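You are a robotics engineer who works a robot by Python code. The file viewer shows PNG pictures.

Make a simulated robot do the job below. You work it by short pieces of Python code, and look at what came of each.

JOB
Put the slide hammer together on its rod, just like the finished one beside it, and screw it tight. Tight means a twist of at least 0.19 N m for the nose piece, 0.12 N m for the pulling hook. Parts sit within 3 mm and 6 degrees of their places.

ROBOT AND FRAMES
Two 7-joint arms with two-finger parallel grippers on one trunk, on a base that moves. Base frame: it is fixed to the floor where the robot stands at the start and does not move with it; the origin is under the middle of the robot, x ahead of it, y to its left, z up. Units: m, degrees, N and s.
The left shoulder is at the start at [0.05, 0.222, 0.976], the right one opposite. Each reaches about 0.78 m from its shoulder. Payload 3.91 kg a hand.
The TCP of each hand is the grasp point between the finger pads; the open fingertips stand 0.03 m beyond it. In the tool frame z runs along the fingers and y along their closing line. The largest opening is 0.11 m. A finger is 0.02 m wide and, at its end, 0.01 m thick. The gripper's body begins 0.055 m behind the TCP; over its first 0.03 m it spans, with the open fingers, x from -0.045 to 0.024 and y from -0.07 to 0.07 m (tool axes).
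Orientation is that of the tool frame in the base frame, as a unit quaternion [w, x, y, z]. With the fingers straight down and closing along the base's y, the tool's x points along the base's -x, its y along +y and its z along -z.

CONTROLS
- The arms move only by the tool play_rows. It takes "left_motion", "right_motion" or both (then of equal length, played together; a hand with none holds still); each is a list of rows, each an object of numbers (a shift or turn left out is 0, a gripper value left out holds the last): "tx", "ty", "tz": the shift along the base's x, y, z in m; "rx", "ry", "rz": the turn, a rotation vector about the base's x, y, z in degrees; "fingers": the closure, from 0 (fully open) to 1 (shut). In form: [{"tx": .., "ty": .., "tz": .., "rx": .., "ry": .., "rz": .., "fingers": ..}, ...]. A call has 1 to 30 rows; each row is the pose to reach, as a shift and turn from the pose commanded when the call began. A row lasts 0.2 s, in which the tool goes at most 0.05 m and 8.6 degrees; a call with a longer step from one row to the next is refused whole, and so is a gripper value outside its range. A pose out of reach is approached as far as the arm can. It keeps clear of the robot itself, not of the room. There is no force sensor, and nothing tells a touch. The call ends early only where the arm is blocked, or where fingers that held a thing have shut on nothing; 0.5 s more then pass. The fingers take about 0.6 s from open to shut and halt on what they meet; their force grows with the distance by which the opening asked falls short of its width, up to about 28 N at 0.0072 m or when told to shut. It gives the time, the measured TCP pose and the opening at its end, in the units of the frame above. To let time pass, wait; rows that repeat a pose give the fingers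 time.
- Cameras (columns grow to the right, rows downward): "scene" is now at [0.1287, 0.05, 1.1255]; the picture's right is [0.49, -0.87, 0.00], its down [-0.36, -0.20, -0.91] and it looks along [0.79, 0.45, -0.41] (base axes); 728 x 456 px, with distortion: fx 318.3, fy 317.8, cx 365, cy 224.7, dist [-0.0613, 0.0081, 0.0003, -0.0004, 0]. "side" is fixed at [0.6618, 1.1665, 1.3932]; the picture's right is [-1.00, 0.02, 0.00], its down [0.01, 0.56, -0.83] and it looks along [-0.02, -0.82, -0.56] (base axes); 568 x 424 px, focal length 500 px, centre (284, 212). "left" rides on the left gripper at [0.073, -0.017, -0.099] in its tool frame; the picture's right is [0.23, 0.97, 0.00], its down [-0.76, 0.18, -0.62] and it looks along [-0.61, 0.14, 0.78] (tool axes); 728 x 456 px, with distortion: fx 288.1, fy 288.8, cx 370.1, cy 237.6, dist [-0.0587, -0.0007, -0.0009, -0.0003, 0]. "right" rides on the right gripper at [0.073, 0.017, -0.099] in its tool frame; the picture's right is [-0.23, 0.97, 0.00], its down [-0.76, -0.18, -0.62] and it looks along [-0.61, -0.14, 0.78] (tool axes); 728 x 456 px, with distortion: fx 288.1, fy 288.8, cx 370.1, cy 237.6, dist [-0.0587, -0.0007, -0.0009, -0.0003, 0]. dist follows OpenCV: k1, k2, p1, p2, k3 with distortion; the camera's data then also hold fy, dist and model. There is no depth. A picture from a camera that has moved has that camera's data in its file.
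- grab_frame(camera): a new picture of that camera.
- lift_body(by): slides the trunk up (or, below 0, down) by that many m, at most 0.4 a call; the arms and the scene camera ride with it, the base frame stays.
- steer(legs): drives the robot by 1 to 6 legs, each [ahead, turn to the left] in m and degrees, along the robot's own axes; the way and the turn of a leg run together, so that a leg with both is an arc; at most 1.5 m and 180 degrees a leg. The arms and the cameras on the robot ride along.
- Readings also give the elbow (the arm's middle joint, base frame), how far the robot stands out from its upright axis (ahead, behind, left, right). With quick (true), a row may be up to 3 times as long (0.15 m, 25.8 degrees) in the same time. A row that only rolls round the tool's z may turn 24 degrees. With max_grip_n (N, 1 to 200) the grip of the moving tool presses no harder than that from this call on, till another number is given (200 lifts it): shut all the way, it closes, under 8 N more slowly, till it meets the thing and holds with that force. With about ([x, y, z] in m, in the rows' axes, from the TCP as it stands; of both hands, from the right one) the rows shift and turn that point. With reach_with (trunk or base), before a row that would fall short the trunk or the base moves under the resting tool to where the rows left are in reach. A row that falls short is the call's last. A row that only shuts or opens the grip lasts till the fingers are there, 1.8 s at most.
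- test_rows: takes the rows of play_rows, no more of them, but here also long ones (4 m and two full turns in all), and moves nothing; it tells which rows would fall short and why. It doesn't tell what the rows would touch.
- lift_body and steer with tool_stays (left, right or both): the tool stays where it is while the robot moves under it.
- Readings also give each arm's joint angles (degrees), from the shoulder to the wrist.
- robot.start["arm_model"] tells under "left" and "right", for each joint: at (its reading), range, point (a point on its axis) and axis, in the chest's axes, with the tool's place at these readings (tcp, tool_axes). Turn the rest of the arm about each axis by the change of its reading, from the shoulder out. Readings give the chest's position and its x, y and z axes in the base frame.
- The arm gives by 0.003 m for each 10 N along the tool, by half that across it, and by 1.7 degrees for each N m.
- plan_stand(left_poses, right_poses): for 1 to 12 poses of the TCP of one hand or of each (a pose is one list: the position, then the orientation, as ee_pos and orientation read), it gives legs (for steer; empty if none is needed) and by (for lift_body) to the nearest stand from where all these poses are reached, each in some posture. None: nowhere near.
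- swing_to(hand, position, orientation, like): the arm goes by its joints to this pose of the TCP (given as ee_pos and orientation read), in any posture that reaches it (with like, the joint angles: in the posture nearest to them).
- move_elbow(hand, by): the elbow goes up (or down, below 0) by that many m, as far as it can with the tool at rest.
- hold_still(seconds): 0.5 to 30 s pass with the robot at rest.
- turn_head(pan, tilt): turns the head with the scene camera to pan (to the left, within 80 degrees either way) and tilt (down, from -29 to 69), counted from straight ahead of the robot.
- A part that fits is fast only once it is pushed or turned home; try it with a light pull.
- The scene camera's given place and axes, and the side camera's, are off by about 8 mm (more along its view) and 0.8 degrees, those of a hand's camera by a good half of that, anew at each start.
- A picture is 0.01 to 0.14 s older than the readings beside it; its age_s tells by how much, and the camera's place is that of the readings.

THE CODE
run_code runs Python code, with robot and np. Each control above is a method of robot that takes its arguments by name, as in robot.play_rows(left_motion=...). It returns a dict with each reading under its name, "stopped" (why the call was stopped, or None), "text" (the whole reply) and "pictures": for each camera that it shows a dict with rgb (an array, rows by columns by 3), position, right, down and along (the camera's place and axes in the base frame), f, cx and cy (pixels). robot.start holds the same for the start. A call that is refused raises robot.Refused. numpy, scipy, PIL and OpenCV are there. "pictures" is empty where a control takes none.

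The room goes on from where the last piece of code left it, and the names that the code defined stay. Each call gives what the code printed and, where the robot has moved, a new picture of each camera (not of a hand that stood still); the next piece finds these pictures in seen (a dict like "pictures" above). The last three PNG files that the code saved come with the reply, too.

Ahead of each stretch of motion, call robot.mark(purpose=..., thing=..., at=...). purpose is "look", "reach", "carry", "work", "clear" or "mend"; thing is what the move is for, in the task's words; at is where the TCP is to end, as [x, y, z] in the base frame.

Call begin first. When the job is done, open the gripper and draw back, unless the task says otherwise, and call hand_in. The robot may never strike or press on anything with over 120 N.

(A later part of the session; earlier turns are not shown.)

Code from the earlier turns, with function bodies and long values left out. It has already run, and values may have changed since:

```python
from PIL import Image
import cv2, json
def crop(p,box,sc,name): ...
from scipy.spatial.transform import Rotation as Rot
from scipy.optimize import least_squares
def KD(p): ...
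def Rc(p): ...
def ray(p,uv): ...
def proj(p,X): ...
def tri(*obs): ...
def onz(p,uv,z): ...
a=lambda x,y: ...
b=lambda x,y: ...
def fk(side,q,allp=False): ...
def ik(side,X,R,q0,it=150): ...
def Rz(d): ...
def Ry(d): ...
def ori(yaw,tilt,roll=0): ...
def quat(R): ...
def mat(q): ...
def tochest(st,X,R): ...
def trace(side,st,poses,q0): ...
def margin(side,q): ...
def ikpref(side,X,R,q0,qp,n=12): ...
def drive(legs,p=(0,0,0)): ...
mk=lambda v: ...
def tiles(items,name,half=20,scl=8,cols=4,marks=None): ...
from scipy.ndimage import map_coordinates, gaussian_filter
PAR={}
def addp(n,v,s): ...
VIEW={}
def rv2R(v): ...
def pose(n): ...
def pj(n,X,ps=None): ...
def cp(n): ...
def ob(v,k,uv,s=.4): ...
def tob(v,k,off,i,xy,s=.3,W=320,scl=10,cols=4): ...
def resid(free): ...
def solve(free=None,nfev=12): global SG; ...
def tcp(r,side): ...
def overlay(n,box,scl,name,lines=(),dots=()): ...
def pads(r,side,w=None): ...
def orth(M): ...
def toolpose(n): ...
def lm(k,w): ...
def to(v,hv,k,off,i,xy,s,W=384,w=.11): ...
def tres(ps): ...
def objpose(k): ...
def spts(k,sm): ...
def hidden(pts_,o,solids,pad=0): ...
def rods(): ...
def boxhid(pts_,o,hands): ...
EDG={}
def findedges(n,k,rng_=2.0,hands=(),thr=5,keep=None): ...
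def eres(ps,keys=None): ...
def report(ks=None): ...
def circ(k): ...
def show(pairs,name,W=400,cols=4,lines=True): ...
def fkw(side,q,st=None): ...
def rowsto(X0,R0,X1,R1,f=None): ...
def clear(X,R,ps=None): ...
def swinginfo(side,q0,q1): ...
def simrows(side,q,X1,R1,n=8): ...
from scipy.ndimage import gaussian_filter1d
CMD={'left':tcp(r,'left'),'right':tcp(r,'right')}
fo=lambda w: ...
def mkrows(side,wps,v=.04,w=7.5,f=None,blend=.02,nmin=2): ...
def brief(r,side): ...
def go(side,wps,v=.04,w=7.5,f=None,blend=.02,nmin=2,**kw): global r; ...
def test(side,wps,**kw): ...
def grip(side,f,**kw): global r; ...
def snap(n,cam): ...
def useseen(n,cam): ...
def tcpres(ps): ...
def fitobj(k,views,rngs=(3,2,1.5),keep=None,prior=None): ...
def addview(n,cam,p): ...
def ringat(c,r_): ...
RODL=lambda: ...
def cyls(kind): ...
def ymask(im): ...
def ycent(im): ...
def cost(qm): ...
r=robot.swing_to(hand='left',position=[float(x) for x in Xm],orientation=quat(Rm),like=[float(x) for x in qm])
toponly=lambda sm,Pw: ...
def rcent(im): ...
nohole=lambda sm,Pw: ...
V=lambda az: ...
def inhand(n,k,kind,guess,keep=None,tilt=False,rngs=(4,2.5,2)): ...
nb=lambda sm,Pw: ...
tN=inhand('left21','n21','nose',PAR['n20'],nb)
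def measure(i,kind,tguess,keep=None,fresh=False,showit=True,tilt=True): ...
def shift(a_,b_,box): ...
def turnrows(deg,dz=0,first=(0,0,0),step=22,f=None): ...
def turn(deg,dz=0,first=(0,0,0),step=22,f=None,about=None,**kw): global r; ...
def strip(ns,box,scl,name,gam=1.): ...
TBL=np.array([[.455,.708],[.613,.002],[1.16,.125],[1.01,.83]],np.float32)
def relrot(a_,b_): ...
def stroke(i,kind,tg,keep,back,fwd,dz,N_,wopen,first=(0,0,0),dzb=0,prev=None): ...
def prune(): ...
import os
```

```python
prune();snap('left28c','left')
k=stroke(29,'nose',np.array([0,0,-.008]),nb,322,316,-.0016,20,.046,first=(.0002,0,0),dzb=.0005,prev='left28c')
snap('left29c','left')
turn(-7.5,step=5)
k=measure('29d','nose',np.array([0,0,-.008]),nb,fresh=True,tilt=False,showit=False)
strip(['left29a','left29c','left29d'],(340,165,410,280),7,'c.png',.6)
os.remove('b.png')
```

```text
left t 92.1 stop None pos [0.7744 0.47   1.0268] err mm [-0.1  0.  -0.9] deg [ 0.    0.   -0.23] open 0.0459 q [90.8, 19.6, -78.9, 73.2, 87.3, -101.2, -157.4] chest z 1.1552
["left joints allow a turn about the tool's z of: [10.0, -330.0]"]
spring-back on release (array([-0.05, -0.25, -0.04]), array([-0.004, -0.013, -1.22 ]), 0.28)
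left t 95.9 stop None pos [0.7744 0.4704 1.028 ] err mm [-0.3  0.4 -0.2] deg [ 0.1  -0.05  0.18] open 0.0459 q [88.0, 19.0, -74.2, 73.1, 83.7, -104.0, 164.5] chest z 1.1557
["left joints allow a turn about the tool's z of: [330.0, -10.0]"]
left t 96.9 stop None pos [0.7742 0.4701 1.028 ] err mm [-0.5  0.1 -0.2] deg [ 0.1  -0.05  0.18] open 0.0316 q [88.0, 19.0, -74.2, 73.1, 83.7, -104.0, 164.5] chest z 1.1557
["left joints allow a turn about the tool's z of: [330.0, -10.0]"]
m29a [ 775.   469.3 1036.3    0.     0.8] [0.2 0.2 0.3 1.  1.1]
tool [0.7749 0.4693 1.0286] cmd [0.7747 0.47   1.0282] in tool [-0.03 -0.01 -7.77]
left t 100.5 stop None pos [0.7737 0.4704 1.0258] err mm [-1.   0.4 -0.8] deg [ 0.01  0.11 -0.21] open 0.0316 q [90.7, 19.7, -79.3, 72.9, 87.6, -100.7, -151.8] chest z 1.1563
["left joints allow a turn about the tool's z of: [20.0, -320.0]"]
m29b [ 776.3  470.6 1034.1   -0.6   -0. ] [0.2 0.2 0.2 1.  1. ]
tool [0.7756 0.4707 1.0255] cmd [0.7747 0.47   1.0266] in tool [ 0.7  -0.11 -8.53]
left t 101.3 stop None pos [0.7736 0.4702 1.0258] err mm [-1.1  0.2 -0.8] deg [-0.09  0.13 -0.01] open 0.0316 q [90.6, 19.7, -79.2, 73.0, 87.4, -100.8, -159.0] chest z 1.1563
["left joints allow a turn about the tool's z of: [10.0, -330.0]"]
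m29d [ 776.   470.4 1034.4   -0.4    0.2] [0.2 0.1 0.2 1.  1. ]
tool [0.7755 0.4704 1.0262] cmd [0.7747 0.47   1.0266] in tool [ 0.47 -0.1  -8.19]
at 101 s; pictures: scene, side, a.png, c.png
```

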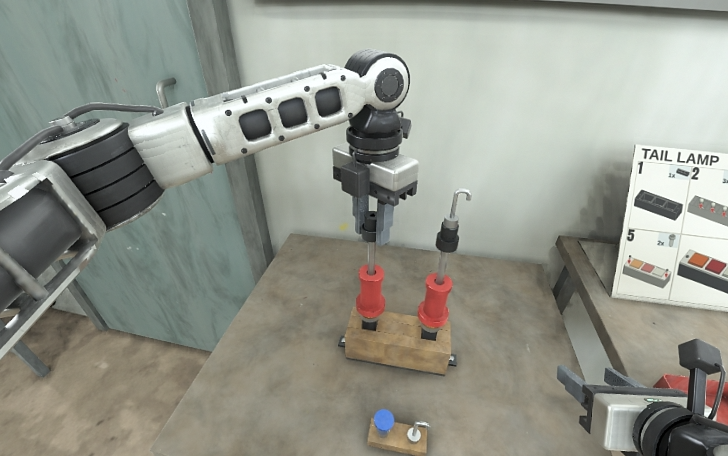

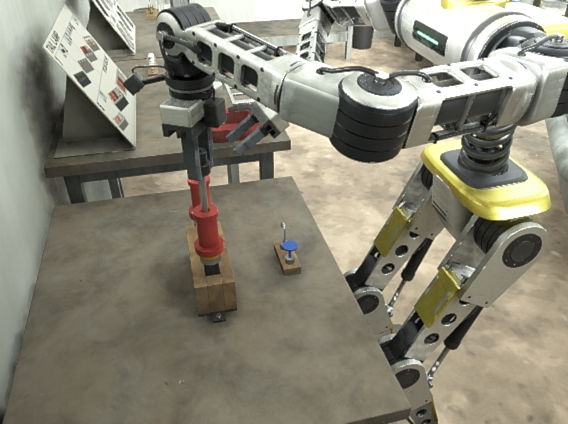

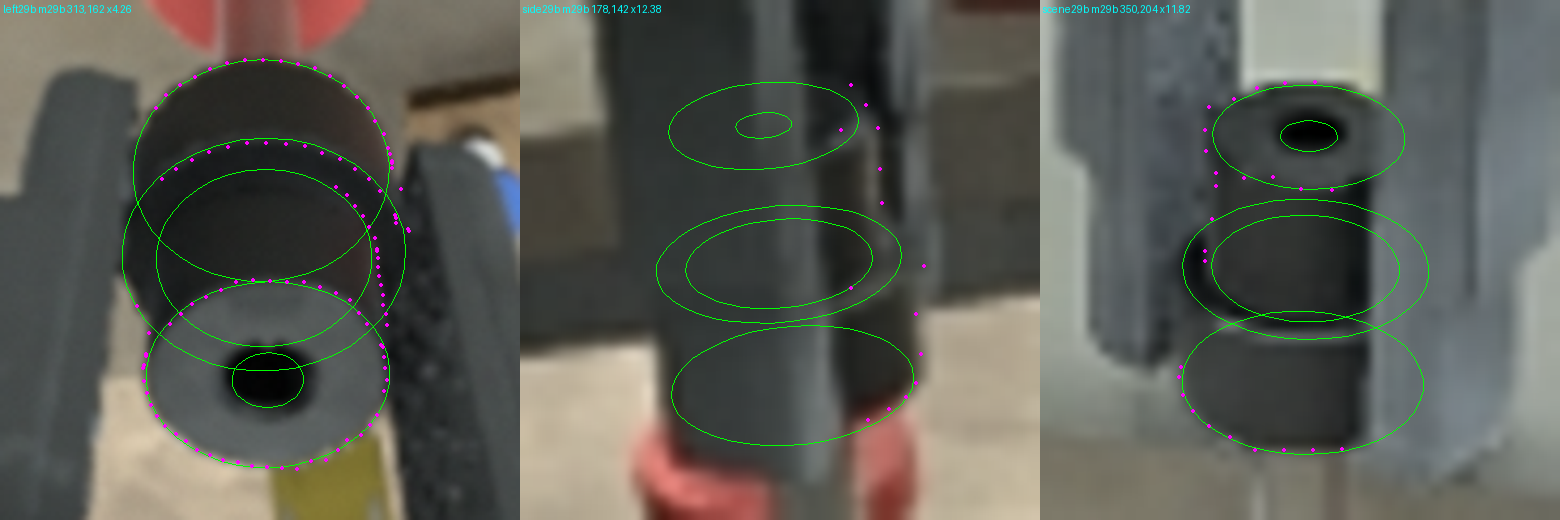

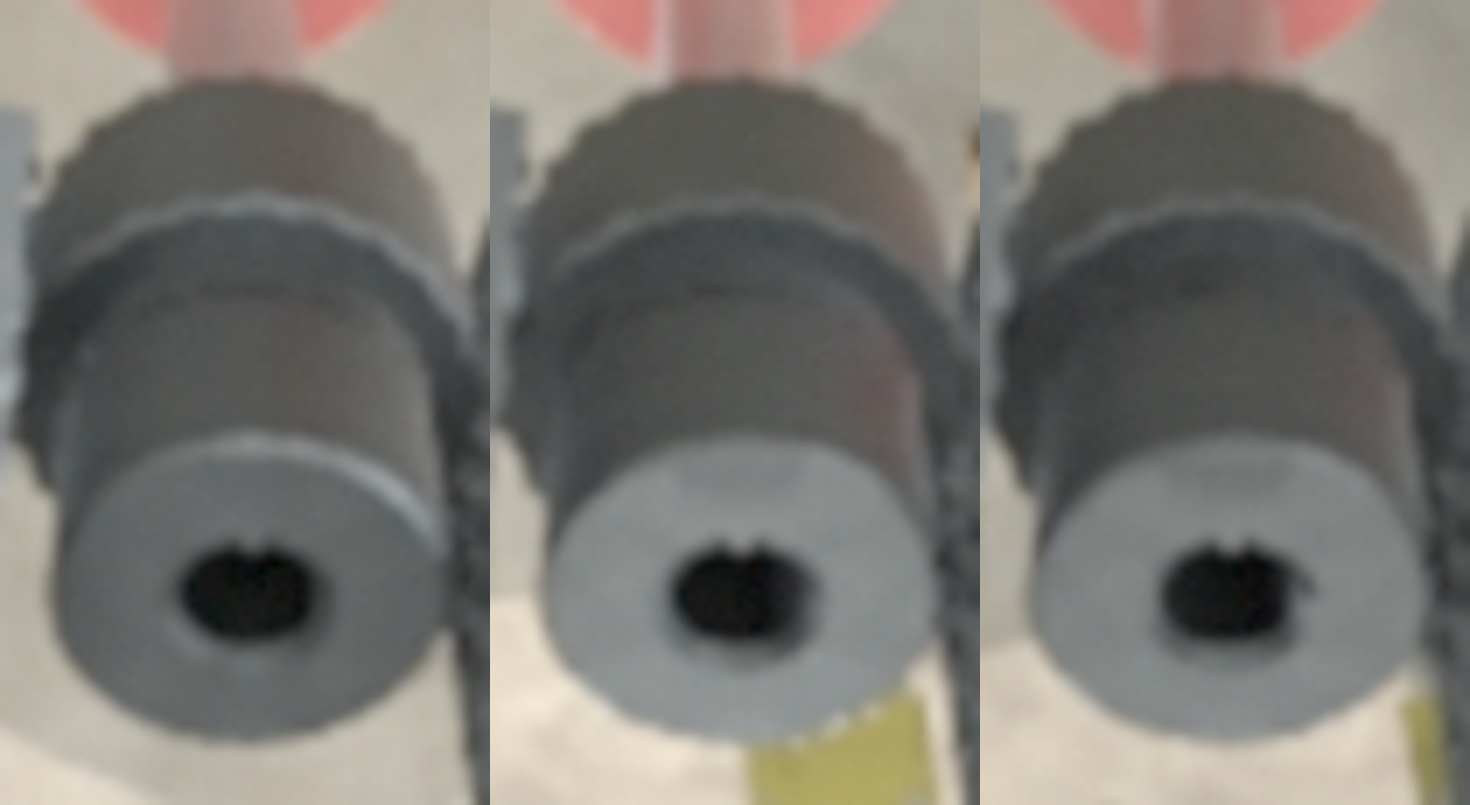

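```python
def knurl(n,t,Ns=(24,)):
    X,R=toolpose(n);th=np.radians(np.arange(-62,62,1.));rr_=np.arange(.013,.0185,.0001)
    Q=np.stack([t[0]+np.cos(th)[:,None]*rr_,t[1]+np.sin(th)[:,None]*rr_,np.full((len(th),len(rr_)),t[2]+PAR['dnose'][3])],-1)
    u=pj(n,Q.reshape(-1,3)@R.T+X)-.5;I=map_coordinates(VIEW[n]['img'][...,0],[u[:,1],u[:,0]],order=3).reshape(len(th),-1)
    lo=I[:,:6].mean(1);hi=I[:,-6:].mean(1);e=(1-(I-lo[:,None])/(hi-lo)[:,None]).sum(1)*.1;e-=gaussian_filter1d(e,8);e*=np.hanning(len(e))**.5
    return [(N_,round(float(abs((e*np.exp(1j*N_*th)).mean())),3),round(float(np.degrees(np.angle((e*np.exp(1j*N_*th)).mean()))/N_),1)) for N_ in Ns]
def tin(n,k):X,R=toolpose(n);return R.T@(PAR[k][:3]-X)
print(knurl('left29d',tin('left29d','m29d'),range(16,32,2)))
for i in('25','26','27a','27b','28a','28b','29a','29b','29d'):print(i,knurl('left'+i,tin('left'+i,'m'+i)))
```

```text
[(16, 0.01, 6.3), (18, 0.018, 4.3), (20, 0.025, 3.8), (22, 0.038, 5.3), (24, 0.048, 5.5), (26, 0.022, 5.0), (28, 0.007, -2.3), (30, 0.011, -2.7)]
25 [(24, 0.049, 2.3)]
26 [(24, 0.056, 2.0)]
27a [(24, 0.038, 5.4)]
27b [(24, 0.043, 6.1)]
28a [(24, 0.061, -1.3)]
28b [(24, 0.054, -0.8)]
29a [(24, 0.045, 4.9)]
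29b [(24, 0.052, 5.6)]
29d [(24, 0.048, 5.5)]
at 101 s; pictures: none, as the robot has not moved
```

```python
prune()
def phase(i):
    n='left%s'%i;snap(n,'left');X,R=toolpose(n);t=inhand(n,'n%s'%i,'nose',X+R@[0,0,-.008],nb);p=knurl(n,t)[0];print('knurl',p);return p[2]
grip('left',fo(.046));turn(165);grip('left',1,max_grip_n=20);p0=phase(30)
for j in range(3):
    turn(-52.5,-.0002,step=15);p1=phase(31+j);dp=(p1-p0+7.5)%15-7.5;print('slip',dp)
    if abs(dp)>2:break
strip(['left30','left%d'%(31+j)],(340,165,410,280),7,'c.png',.6)
```

```text
left t 101.9 stop None pos [0.7736 0.4702 1.0258] err mm [-1.1  0.2 -0.8] deg [-0.09  0.13 -0.12] open 0.0467 q [90.6, 19.7, -79.2, 73.1, 87.4, -100.8, -159.0] chest z 1.1563
["left joints allow a turn about the tool's z of: [10.0, -330.0]"]
left t 104.2 stop None pos [0.7738 0.4699 1.0258] err mm [-0.9 -0.1 -0.8] deg [-0.07  0.14 -0.03] open 0.0467 q [89.7, 19.3, -77.3, 72.9, 86.1, -102.0, 5.8] chest z 1.1558
["left joints allow a turn about the tool's z of: [170.0, -170.0]"]
left t 104.9 stop None pos [0.7746 0.4702 1.0264] err mm [-0.1  0.2 -0.2] deg [-0.07  0.14 -0.03] open 0.0313 q [89.7, 19.3, -77.3, 72.9, 86.1, -102.0, 6.0] chest z 1.1558
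["left joints allow a turn about the tool's z of: [170.0, -170.0]"]
n30 [ 773.6  470.  1035.2] [0.2 0.1 0.3] n 120 cost 33.9
in tool mm [ 0.41 -0.28 -8.36]
knurl (24, 0.038, 5.6)
left t 106.3 stop None pos [0.7742 0.4702 1.0261] err mm [-0.5  0.2 -0.3] deg [-0.08  0.08 -0.38] open 0.0313 q [91.1, 19.7, -79.7, 73.1, 88.0, -100.6, -46.6] chest z 1.1557
["left joints allow a turn about the tool's z of: [120.0, -220.0]"]
n31 [ 773.7  469.3 1035. ] [0.1 0.2 0.3] n 122 cost 33.0
in tool mm [ 0.09 -0.19 -8.01]
knurl (24, 0.071, 3.3)
slip -2.3
at 106 s; pictures: scene, left, side, c.png
```

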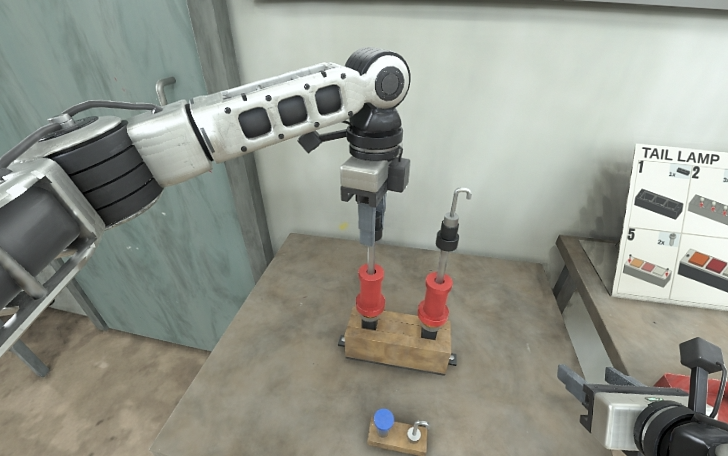

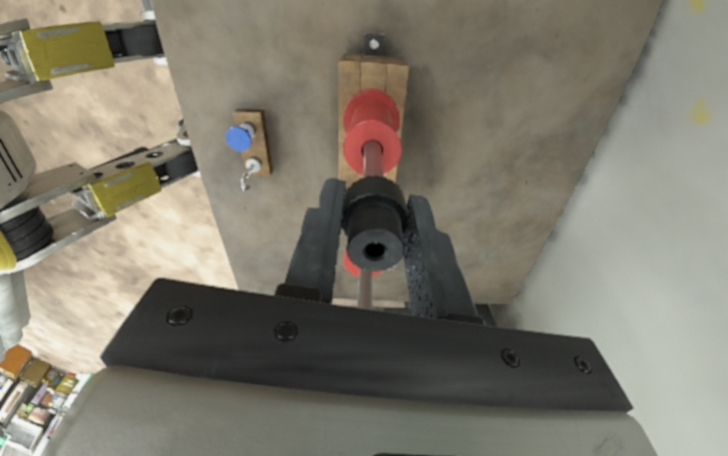

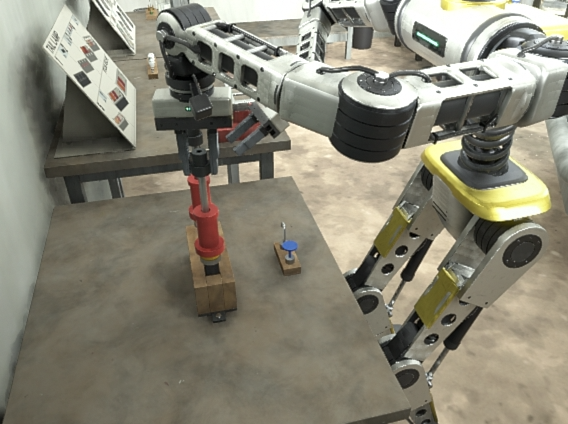

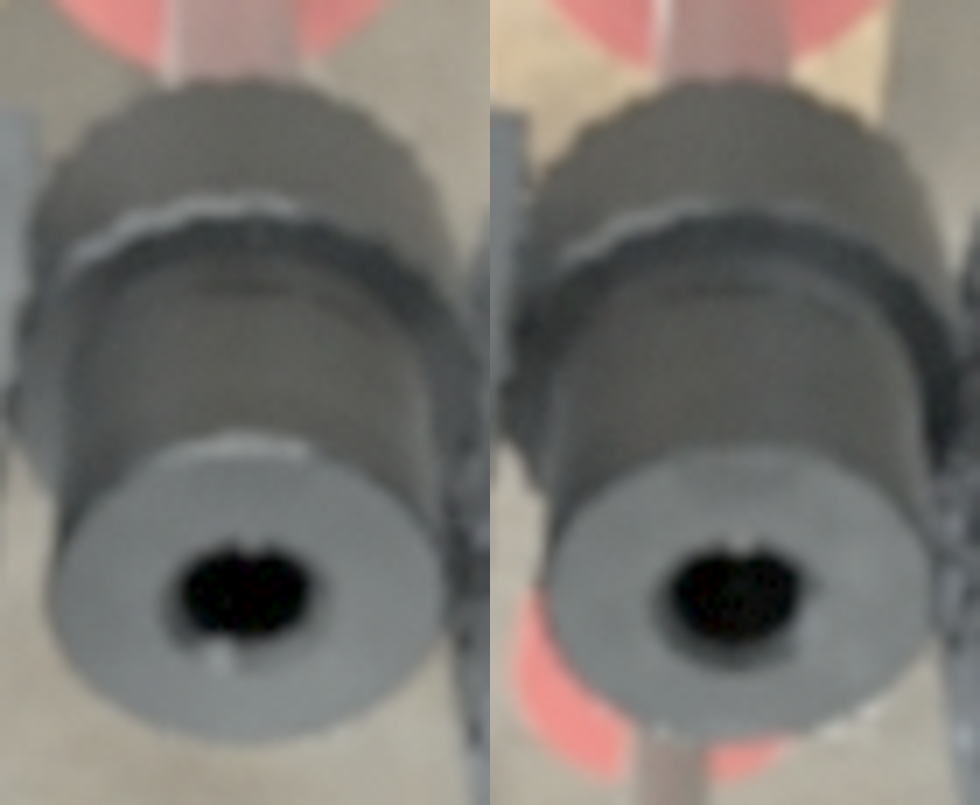

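```python
turn(-20,step=8);p2=phase(32);print('slip',(p2-p1+7.5)%15-7.5)
strip(['left30','left31','left32'],(340,165,410,280),7,'c.png',.6)
```

```text
left t 107.4 stop None pos [0.7743 0.4705 1.026 ] err mm [-0.4  0.5 -0.4] deg [-0.16  0.03 -0.14] open 0.0313 q [90.8, 19.6, -79.2, 73.0, 87.6, -100.9, -66.5] chest z 1.1557
["left joints allow a turn about the tool's z of: [100.0, -240.0]"]
n32 [ 773.5  470.9 1034.1] [0.1 0.2 0.3] n 116 cost 30.8
in tool mm [ 0.12 -0.19 -8.03]
knurl (24, 0.164, 6.5)
slip 3.1999999999999993
at 107 s; pictures: scene, left, side, c.png
```

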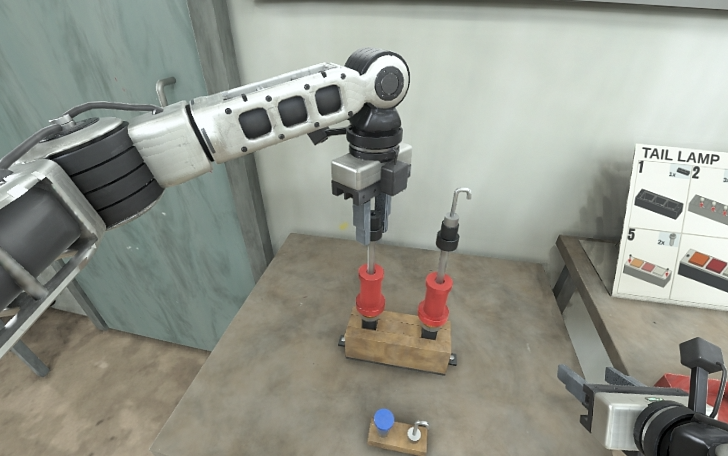

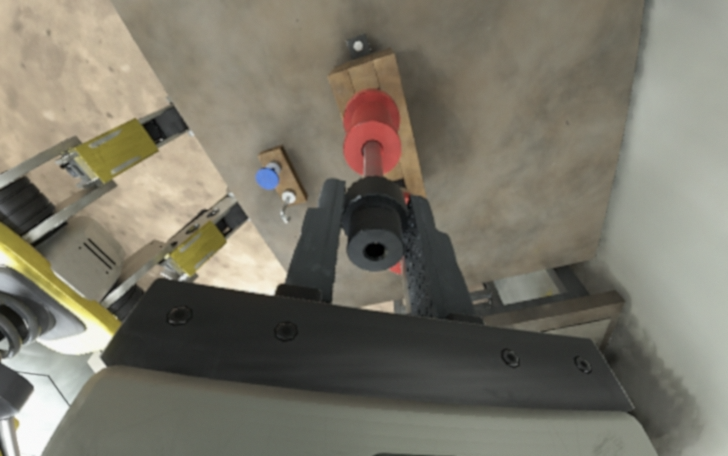

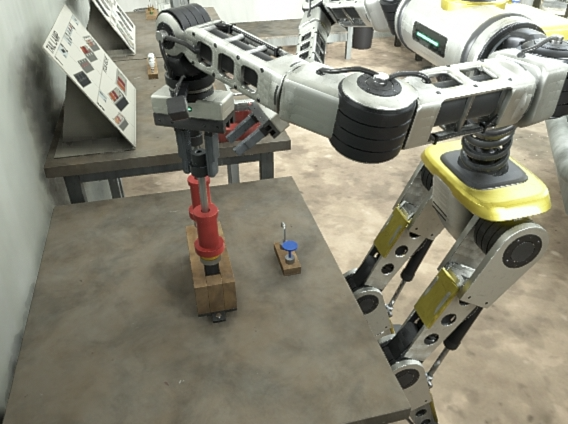

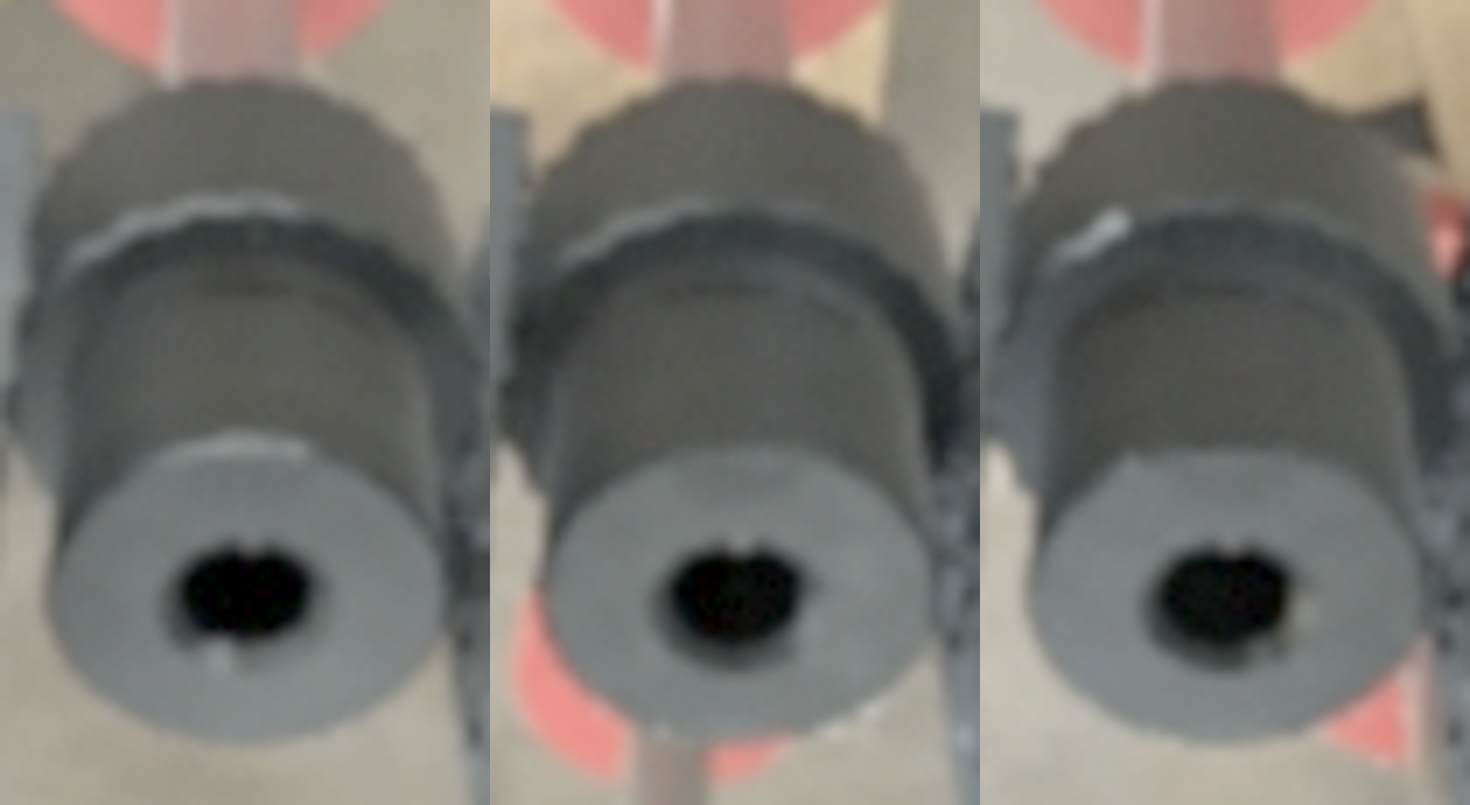

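```python
def knurl(n,t,Ns=(24,)):
    X,R=toolpose(n);th=np.radians(np.arange(-62,62,1.));rr_=np.arange(.0138,.0172,.00005)
    Q=np.stack([t[0]+np.cos(th)[:,None]*rr_,t[1]+np.sin(th)[:,None]*rr_,np.full((len(th),len(rr_)),t[2]+PAR['dnose'][3])],-1)
    u=pj(n,Q.reshape(-1,3)@R.T+X)-.5;I=map_coordinates(VIEW[n]['img'].mean(2),[u[:,1],u[:,0]],order=3).reshape(len(th),-1)
    G=gaussian_filter(np.gradient(I,axis=1),(1,4));e=G.argmax(1)*.05;w=G.max(1);w=np.clip(w/np.median(w),0,1)**2*(np.abs(e-np.median(e))<.7)
    A=np.c_[np.cos(24*th),np.sin(24*th),np.vander(th,6)]
    s=least_squares(lambda x:(A@x-e)*w,np.r_[np.zeros(7),np.median(e)],loss='cauchy',f_scale=.07)
    return [(24,round(float(np.hypot(*s.x[:2])),3),round(float(np.degrees(np.arctan2(s.x[1],s.x[0]))/24),1))]
for i,k in [(i,'m'+i) for i in('25','26','27a','27b','28a','28b','29a','29b','29d')]+[(i,'n'+i) for i in('30','31','32')]:print(i,knurl('left'+i,tin('left'+i,k)))
p0=knurl('left32',tin('left32','n32'))[0][2]
if abs(p0-knurl('left30',tin('left30','n30'))[0][2])<1.6:
    for j in range(2):
        turn(-[52.5,40][j],-.0002,step=15);p1=phase(33+j);dp=(p1-p0+7.5)%15-7.5;print('slip',dp)
        if abs(dp)>2:break
    strip(['left32','left33','left%d'%(33+j)],(340,165,410,280),7,'c.png',.6)
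```

```text
25 [(24, 0.124, 3.1)]
26 [(24, 0.114, 2.8)]
27a [(24, 0.146, 6.3)]
27b [(24, 0.171, 6.2)]
28a [(24, 0.151, -1.8)]
28b [(24, 0.159, -1.5)]
29a [(24, 0.165, 5.8)]
29b [(24, 0.113, 5.9)]
29d [(24, 0.131, 6.1)]
30 [(24, 0.132, 6.0)]
31 [(24, 0.142, 5.1)]
32 [(24, 0.128, 5.6)]
left t 108.8 stop None pos [0.7761 0.4708 1.0268] err mm [1.4 0.8 0.6] deg [0.09 0.13 0.08] open 0.0313 q [91.3, 19.6, -80.1, 72.8, 88.2, -100.4, -118.9] chest z 1.1559
["left joints allow a turn about the tool's z of: [50.0, -290.0]"]
n33 [ 776.7  470.9 1033.4] [0.2 0.1 0.3] n 115 cost 29.5
in tool mm [ 0.53 -0.23 -8.76]
knurl (24, 0.134, 5.6)
slip 0.0
left t 110.2 stop None pos [0.7748 0.4691 1.0269] err mm [ 0.1 -0.9  0.9] deg [0.02 0.11 0.35] open 0.0312 q [90.7, 19.5, -79.1, 72.9, 87.4, -100.9, -158.6] chest z 1.1559
["left joints allow a turn about the tool's z of: [10.0, -330.0]"]
n34 [ 775.9  469.7 1033.8] [0.2 0.1 0.2] n 107 cost 32.6
in tool mm [-0.6  -0.15 -8.34]
knurl (24, 0.152, -1.7)
slip -7.3
at 110 s; pictures: scene, left, side, c.png
```

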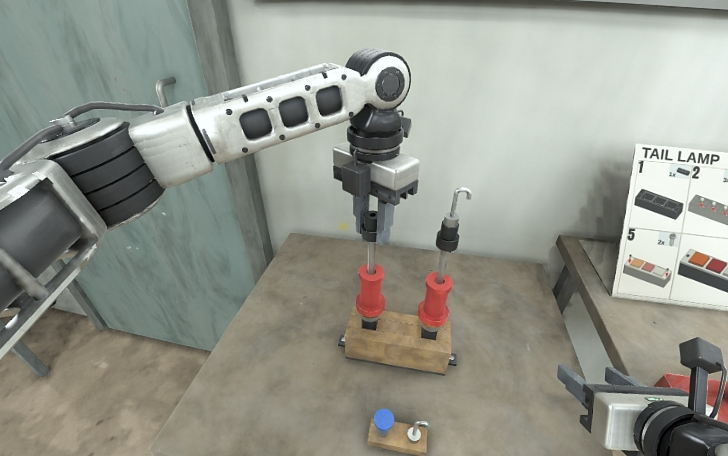

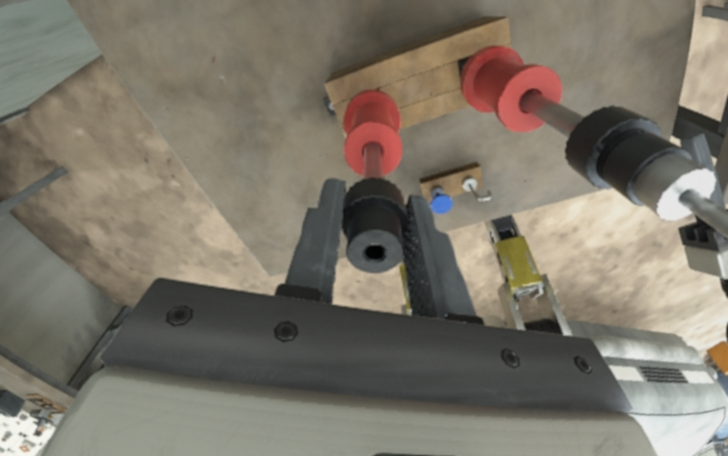

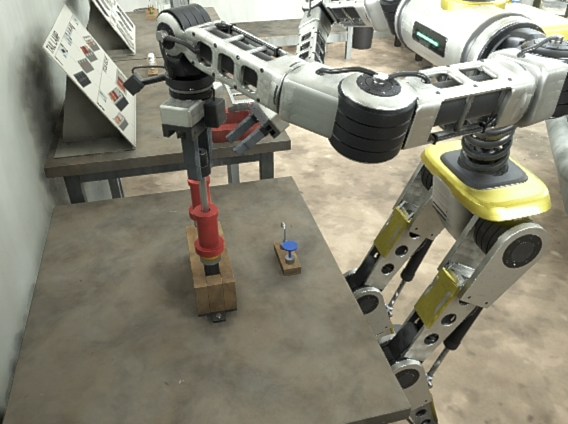

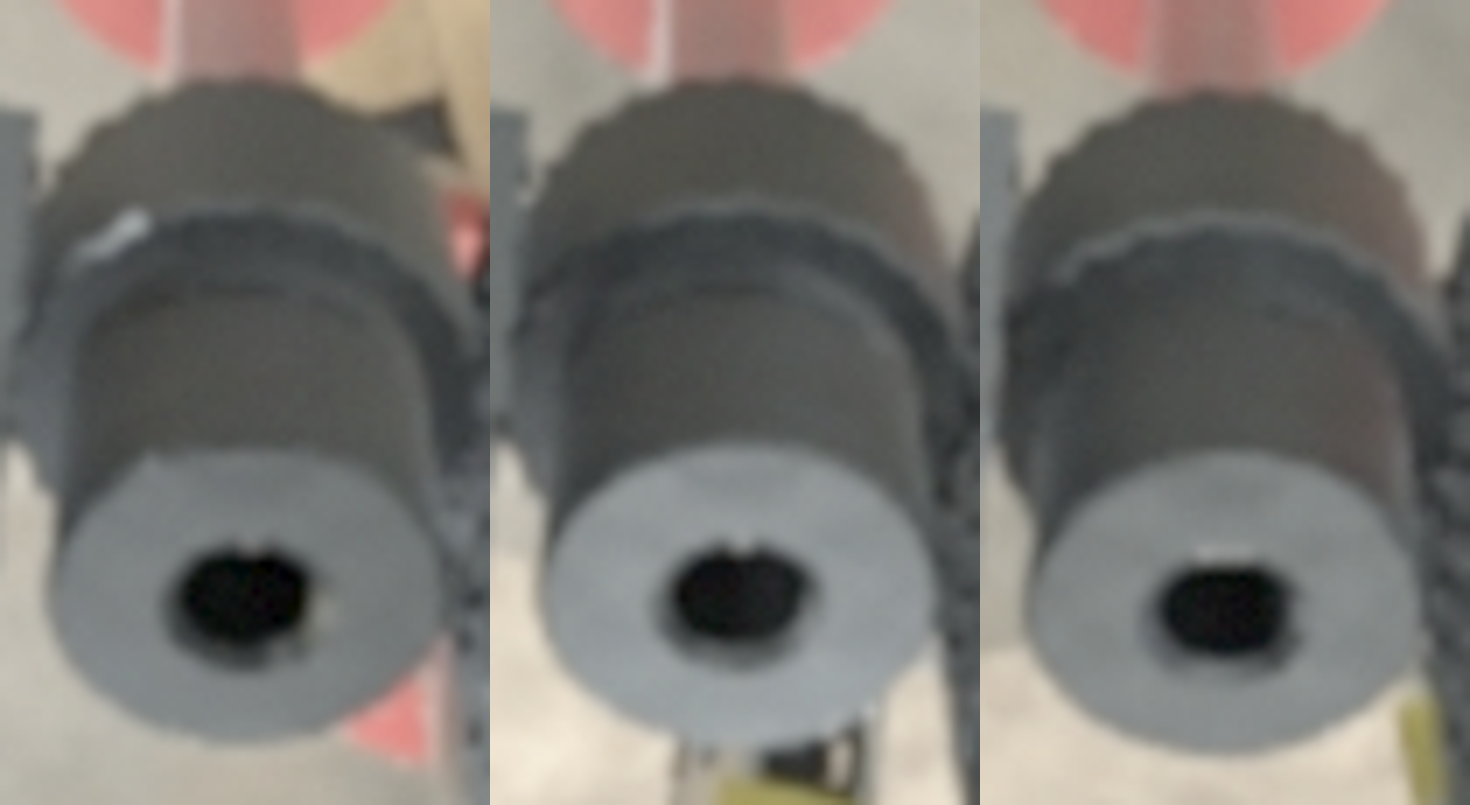

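```python
turn(-6,step=4);p2=phase(35);print('slip',(p2-p1+7.5)%15-7.5)
Ra=tcp(r,'left')[1]
if (p2-p1+7.5)%15-7.5<-3.5:
    robot.mark(purpose="clear",thing="nose piece",at=[.7747,.47,1.085])
    grip('left',fo(.046));print('spring-back by readings',Rot.from_matrix(tcp(r,'left')[1]@Ra.T).as_rotvec(degrees=True));p3=phase(36);print(relrot('left35','left36'))
    strip(['left34','left35','left36'],(340,165,410,280),7,'c.png',.6)
strip(['left31'],(215,100,285,200),10,'a.png',.8)
strip(['left24'],(465,40,565,145),9,'b.png',.8)
```

```text
left t 111.0 stop None pos [0.7749 0.469  1.027 ] err mm [ 0.2 -1.   1. ] deg [0.03 0.11 0.48] open 0.0315 q [90.7, 19.4, -79.0, 72.8, 87.3, -100.9, -164.4] chest z 1.1559
["left joints allow a turn about the tool's z of: [0.0, -340.0]"]
n35 [ 775.9  469.2 1033.5] [0.2 0.1 0.2] n 109 cost 33.1
in tool mm [-0.67 -0.13 -8.24]
knurl (24, 0.129, -7.1)
slip -5.3999999999999995
left t 111.5 stop None pos [0.7749 0.4689 1.0269] err mm [ 0.2 -1.1  0.9] deg [0.03 0.11 0.15] open 0.0466 q [90.7, 19.4, -79.0, 72.8, 87.3, -100.9, -164.9] chest z 1.1559
["left joints allow a turn about the tool's z of: [0.0, -340.0]"]
spring-back by readings [-0.0003  0.     -0.3348]
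n36 [ 774.6  468.9 1033.9] [0.2 0.1 0.2] n 128 cost 29.5
in tool mm [-0.68 -0.22 -8.38]
knurl (24, 0.139, 6.7)
(array([ 0.09, -0.61,  0.35]), array([-0.004, -0.007, -1.209]), 0.29)
at 112 s; pictures: scene, left, side, c.png, a.png, b.png
```

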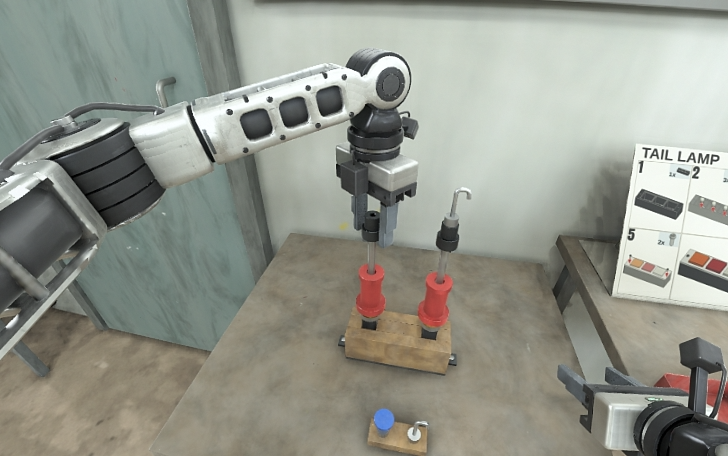

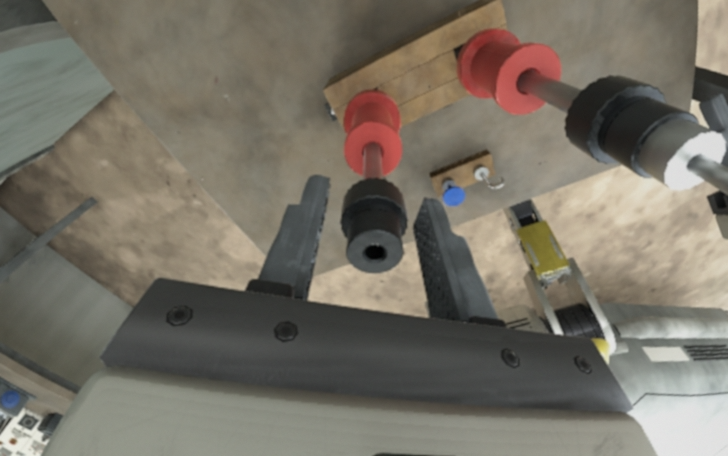

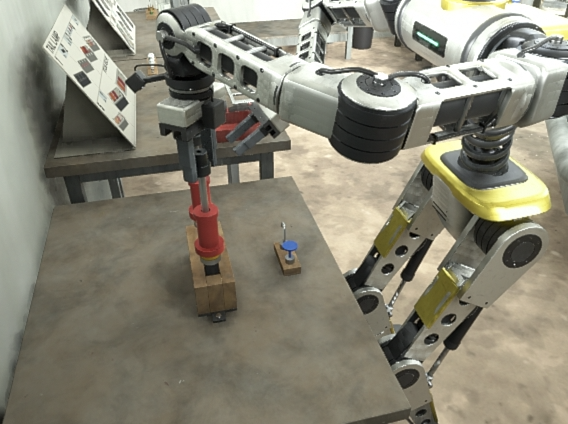

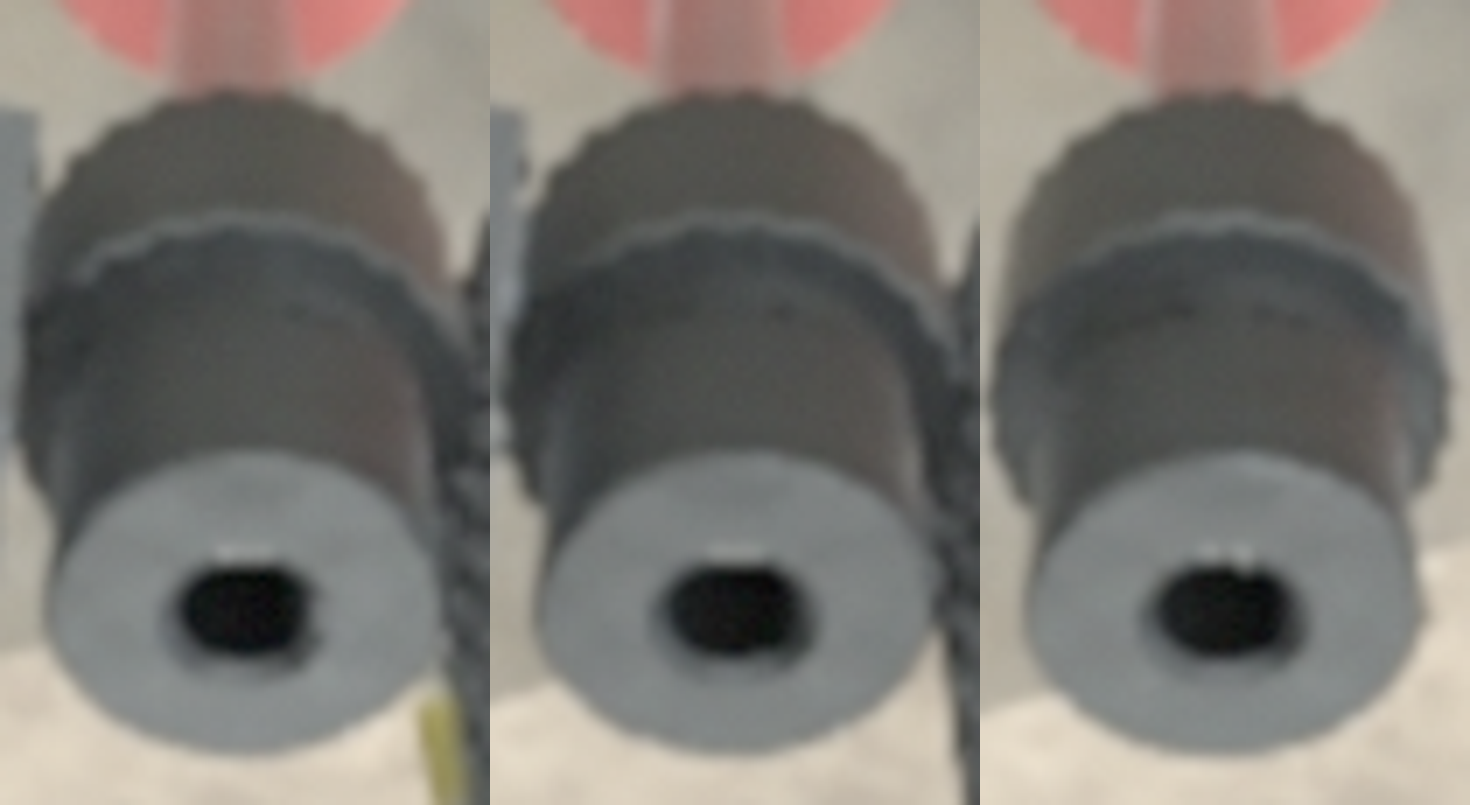

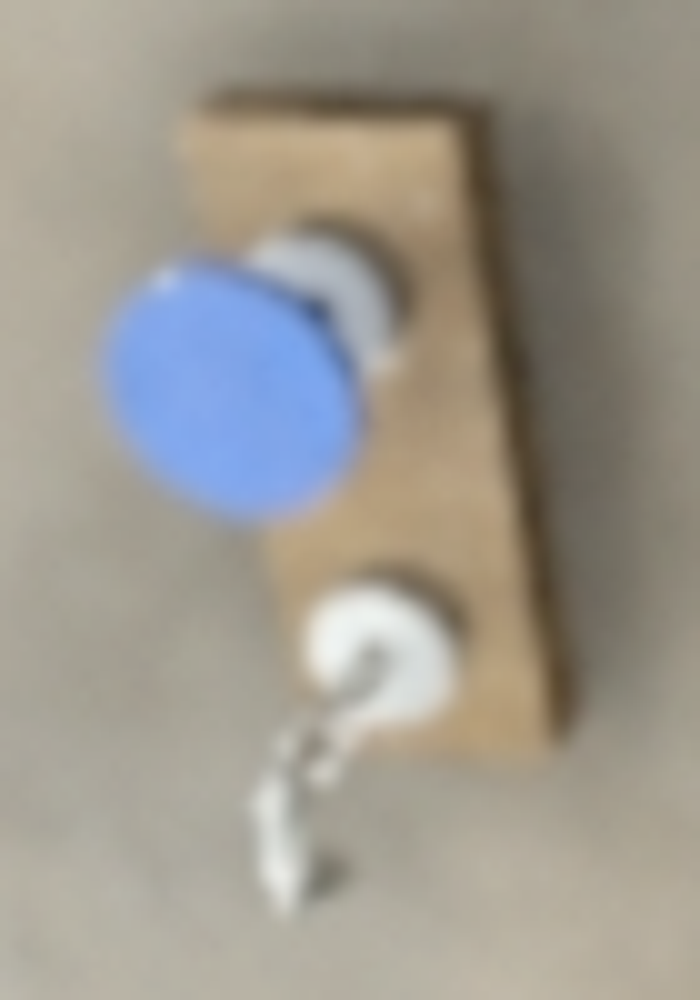

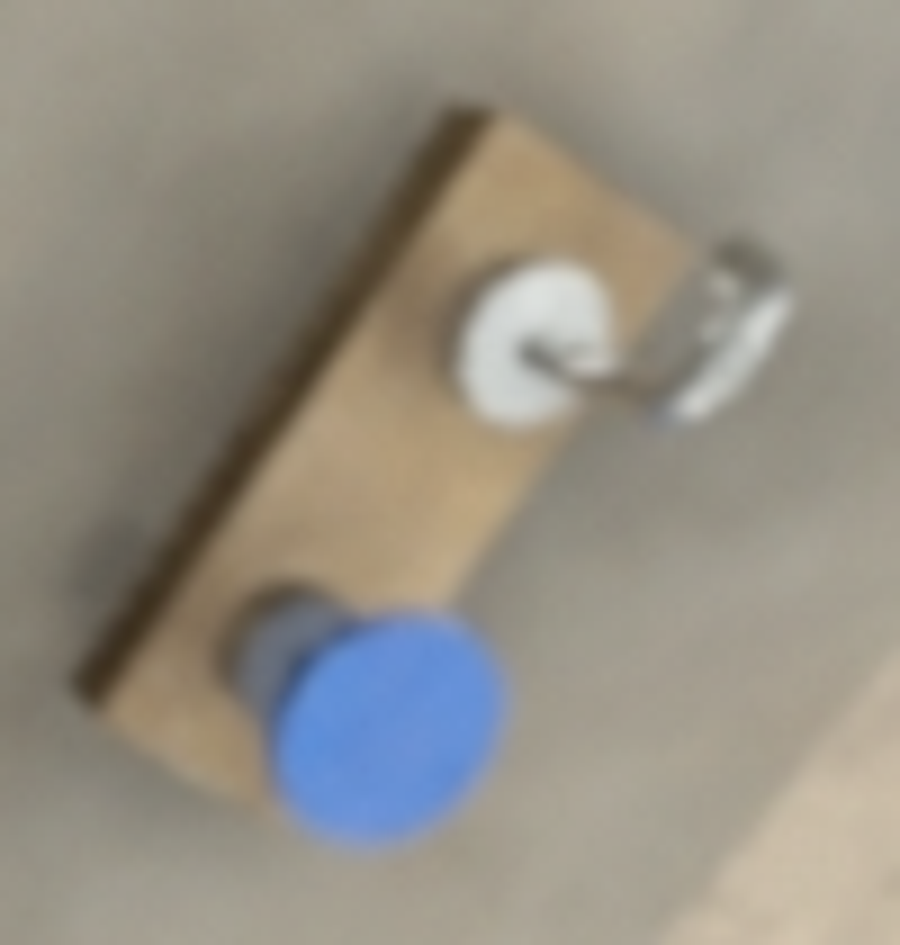

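```python
robot.mark(purpose="work",thing="nose piece",at=[float(x) for x in CMD['left'][0]])
turn(35);grip('left',1,max_grip_n=200);p0=phase(37);Rb=tcp(r,'left')[1]
turn(-20,step=7);p1=phase(38);print('slip mod 15',(p1-p0+7.5)%15-7.5);Ra=tcp(r,'left')[1]
print('turned',Rot.from_matrix(Ra@Rb.T).as_rotvec(degrees=True))
robot.mark(purpose="clear",thing="nose piece",at=[.7747,.47,1.085])
grip('left',fo(.046));print('spring-back by readings',Rot.from_matrix(tcp(r,'left')[1]@Ra.T).as_rotvec(degrees=True));p3=phase(39)
print('by camera data',Rot.from_matrix(VIEW['left39']['R']@VIEW['left38']['R'].T).as_rotvec(degrees=True),Rot.from_matrix(VIEW['left36']['R']@VIEW['left35']['R'].T).as_rotvec(degrees=True))
strip(['left37','left38','left39'],(340,165,410,280),7,'c.png',.6)
```

```text
left t 112.6 stop None pos [0.7747 0.4687 1.0268] err mm [-0.  -1.3  0.8] deg [-0.12  0.11 -0.01] open 0.0466 q [90.8, 19.5, -79.4, 72.9, 87.6, -100.7, -129.9] chest z 1.1561
["left joints allow a turn about the tool's z of: [40.0, -300.0]"]
left t 113.5 stop None pos [0.7746 0.4691 1.0269] err mm [-0.1 -0.9  0.9] deg [-0.12  0.11 -0.01] open 0.0309 q [90.8, 19.6, -79.4, 73.0, 87.6, -100.7, -129.9] chest z 1.1561
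["left joints allow a turn about the tool's z of: [40.0, -300.0]"]
n37 [ 774.6  470.4 1032.9] [0.2 0.1 0.3] n 112 cost 28.7
in tool mm [-0.61 -0.17 -8.14]
knurl (24, 0.149, -2.8)
left t 114.8 stop None pos [0.7741 0.4693 1.0244] err mm [-0.6 -0.7 -1.6] deg [0.   0.   0.36] open 0.0317 q [90.6, 19.7, -78.9, 73.2, 87.3, -100.9, -149.4] chest z 1.1561
["left joints allow a turn about the tool's z of: [20.0, -320.0]"]
n38 [ 773.9  469.7 1034.1] [0.2 0.1 0.3] n 105 cost 28.6
in tool mm [-0.33 -0.08 -8.27]
knurl (24, 0.153, 0.3)
slip mod 15 3.0999999999999996
turned [  0.1035  -0.1258 -19.6258]
left t 115.6 stop None pos [0.774  0.4695 1.0243] err mm [-0.7 -0.5 -1.7] deg [ 0.    0.   -0.09] open 0.0454 q [90.6, 19.6, -78.9, 73.2, 87.3, -100.9, -150.0] chest z 1.1561
["left joints allow a turn about the tool's z of: [20.0, -320.0]"]
spring-back by readings [ 0.      0.     -0.4562]
n39 [ 774.5  470.1 1033.8] [0.2 0.  0.2] n 137 cost 32.4
in tool mm [ 0.25  0.06 -8.53]
knurl (24, 0.151, -0.9)
by camera data [ 0.1077 -0.0608 -0.4025] [ 0.0134  0.0442 -0.4326]
at 116 s; pictures: scene, left, side, c.png
```

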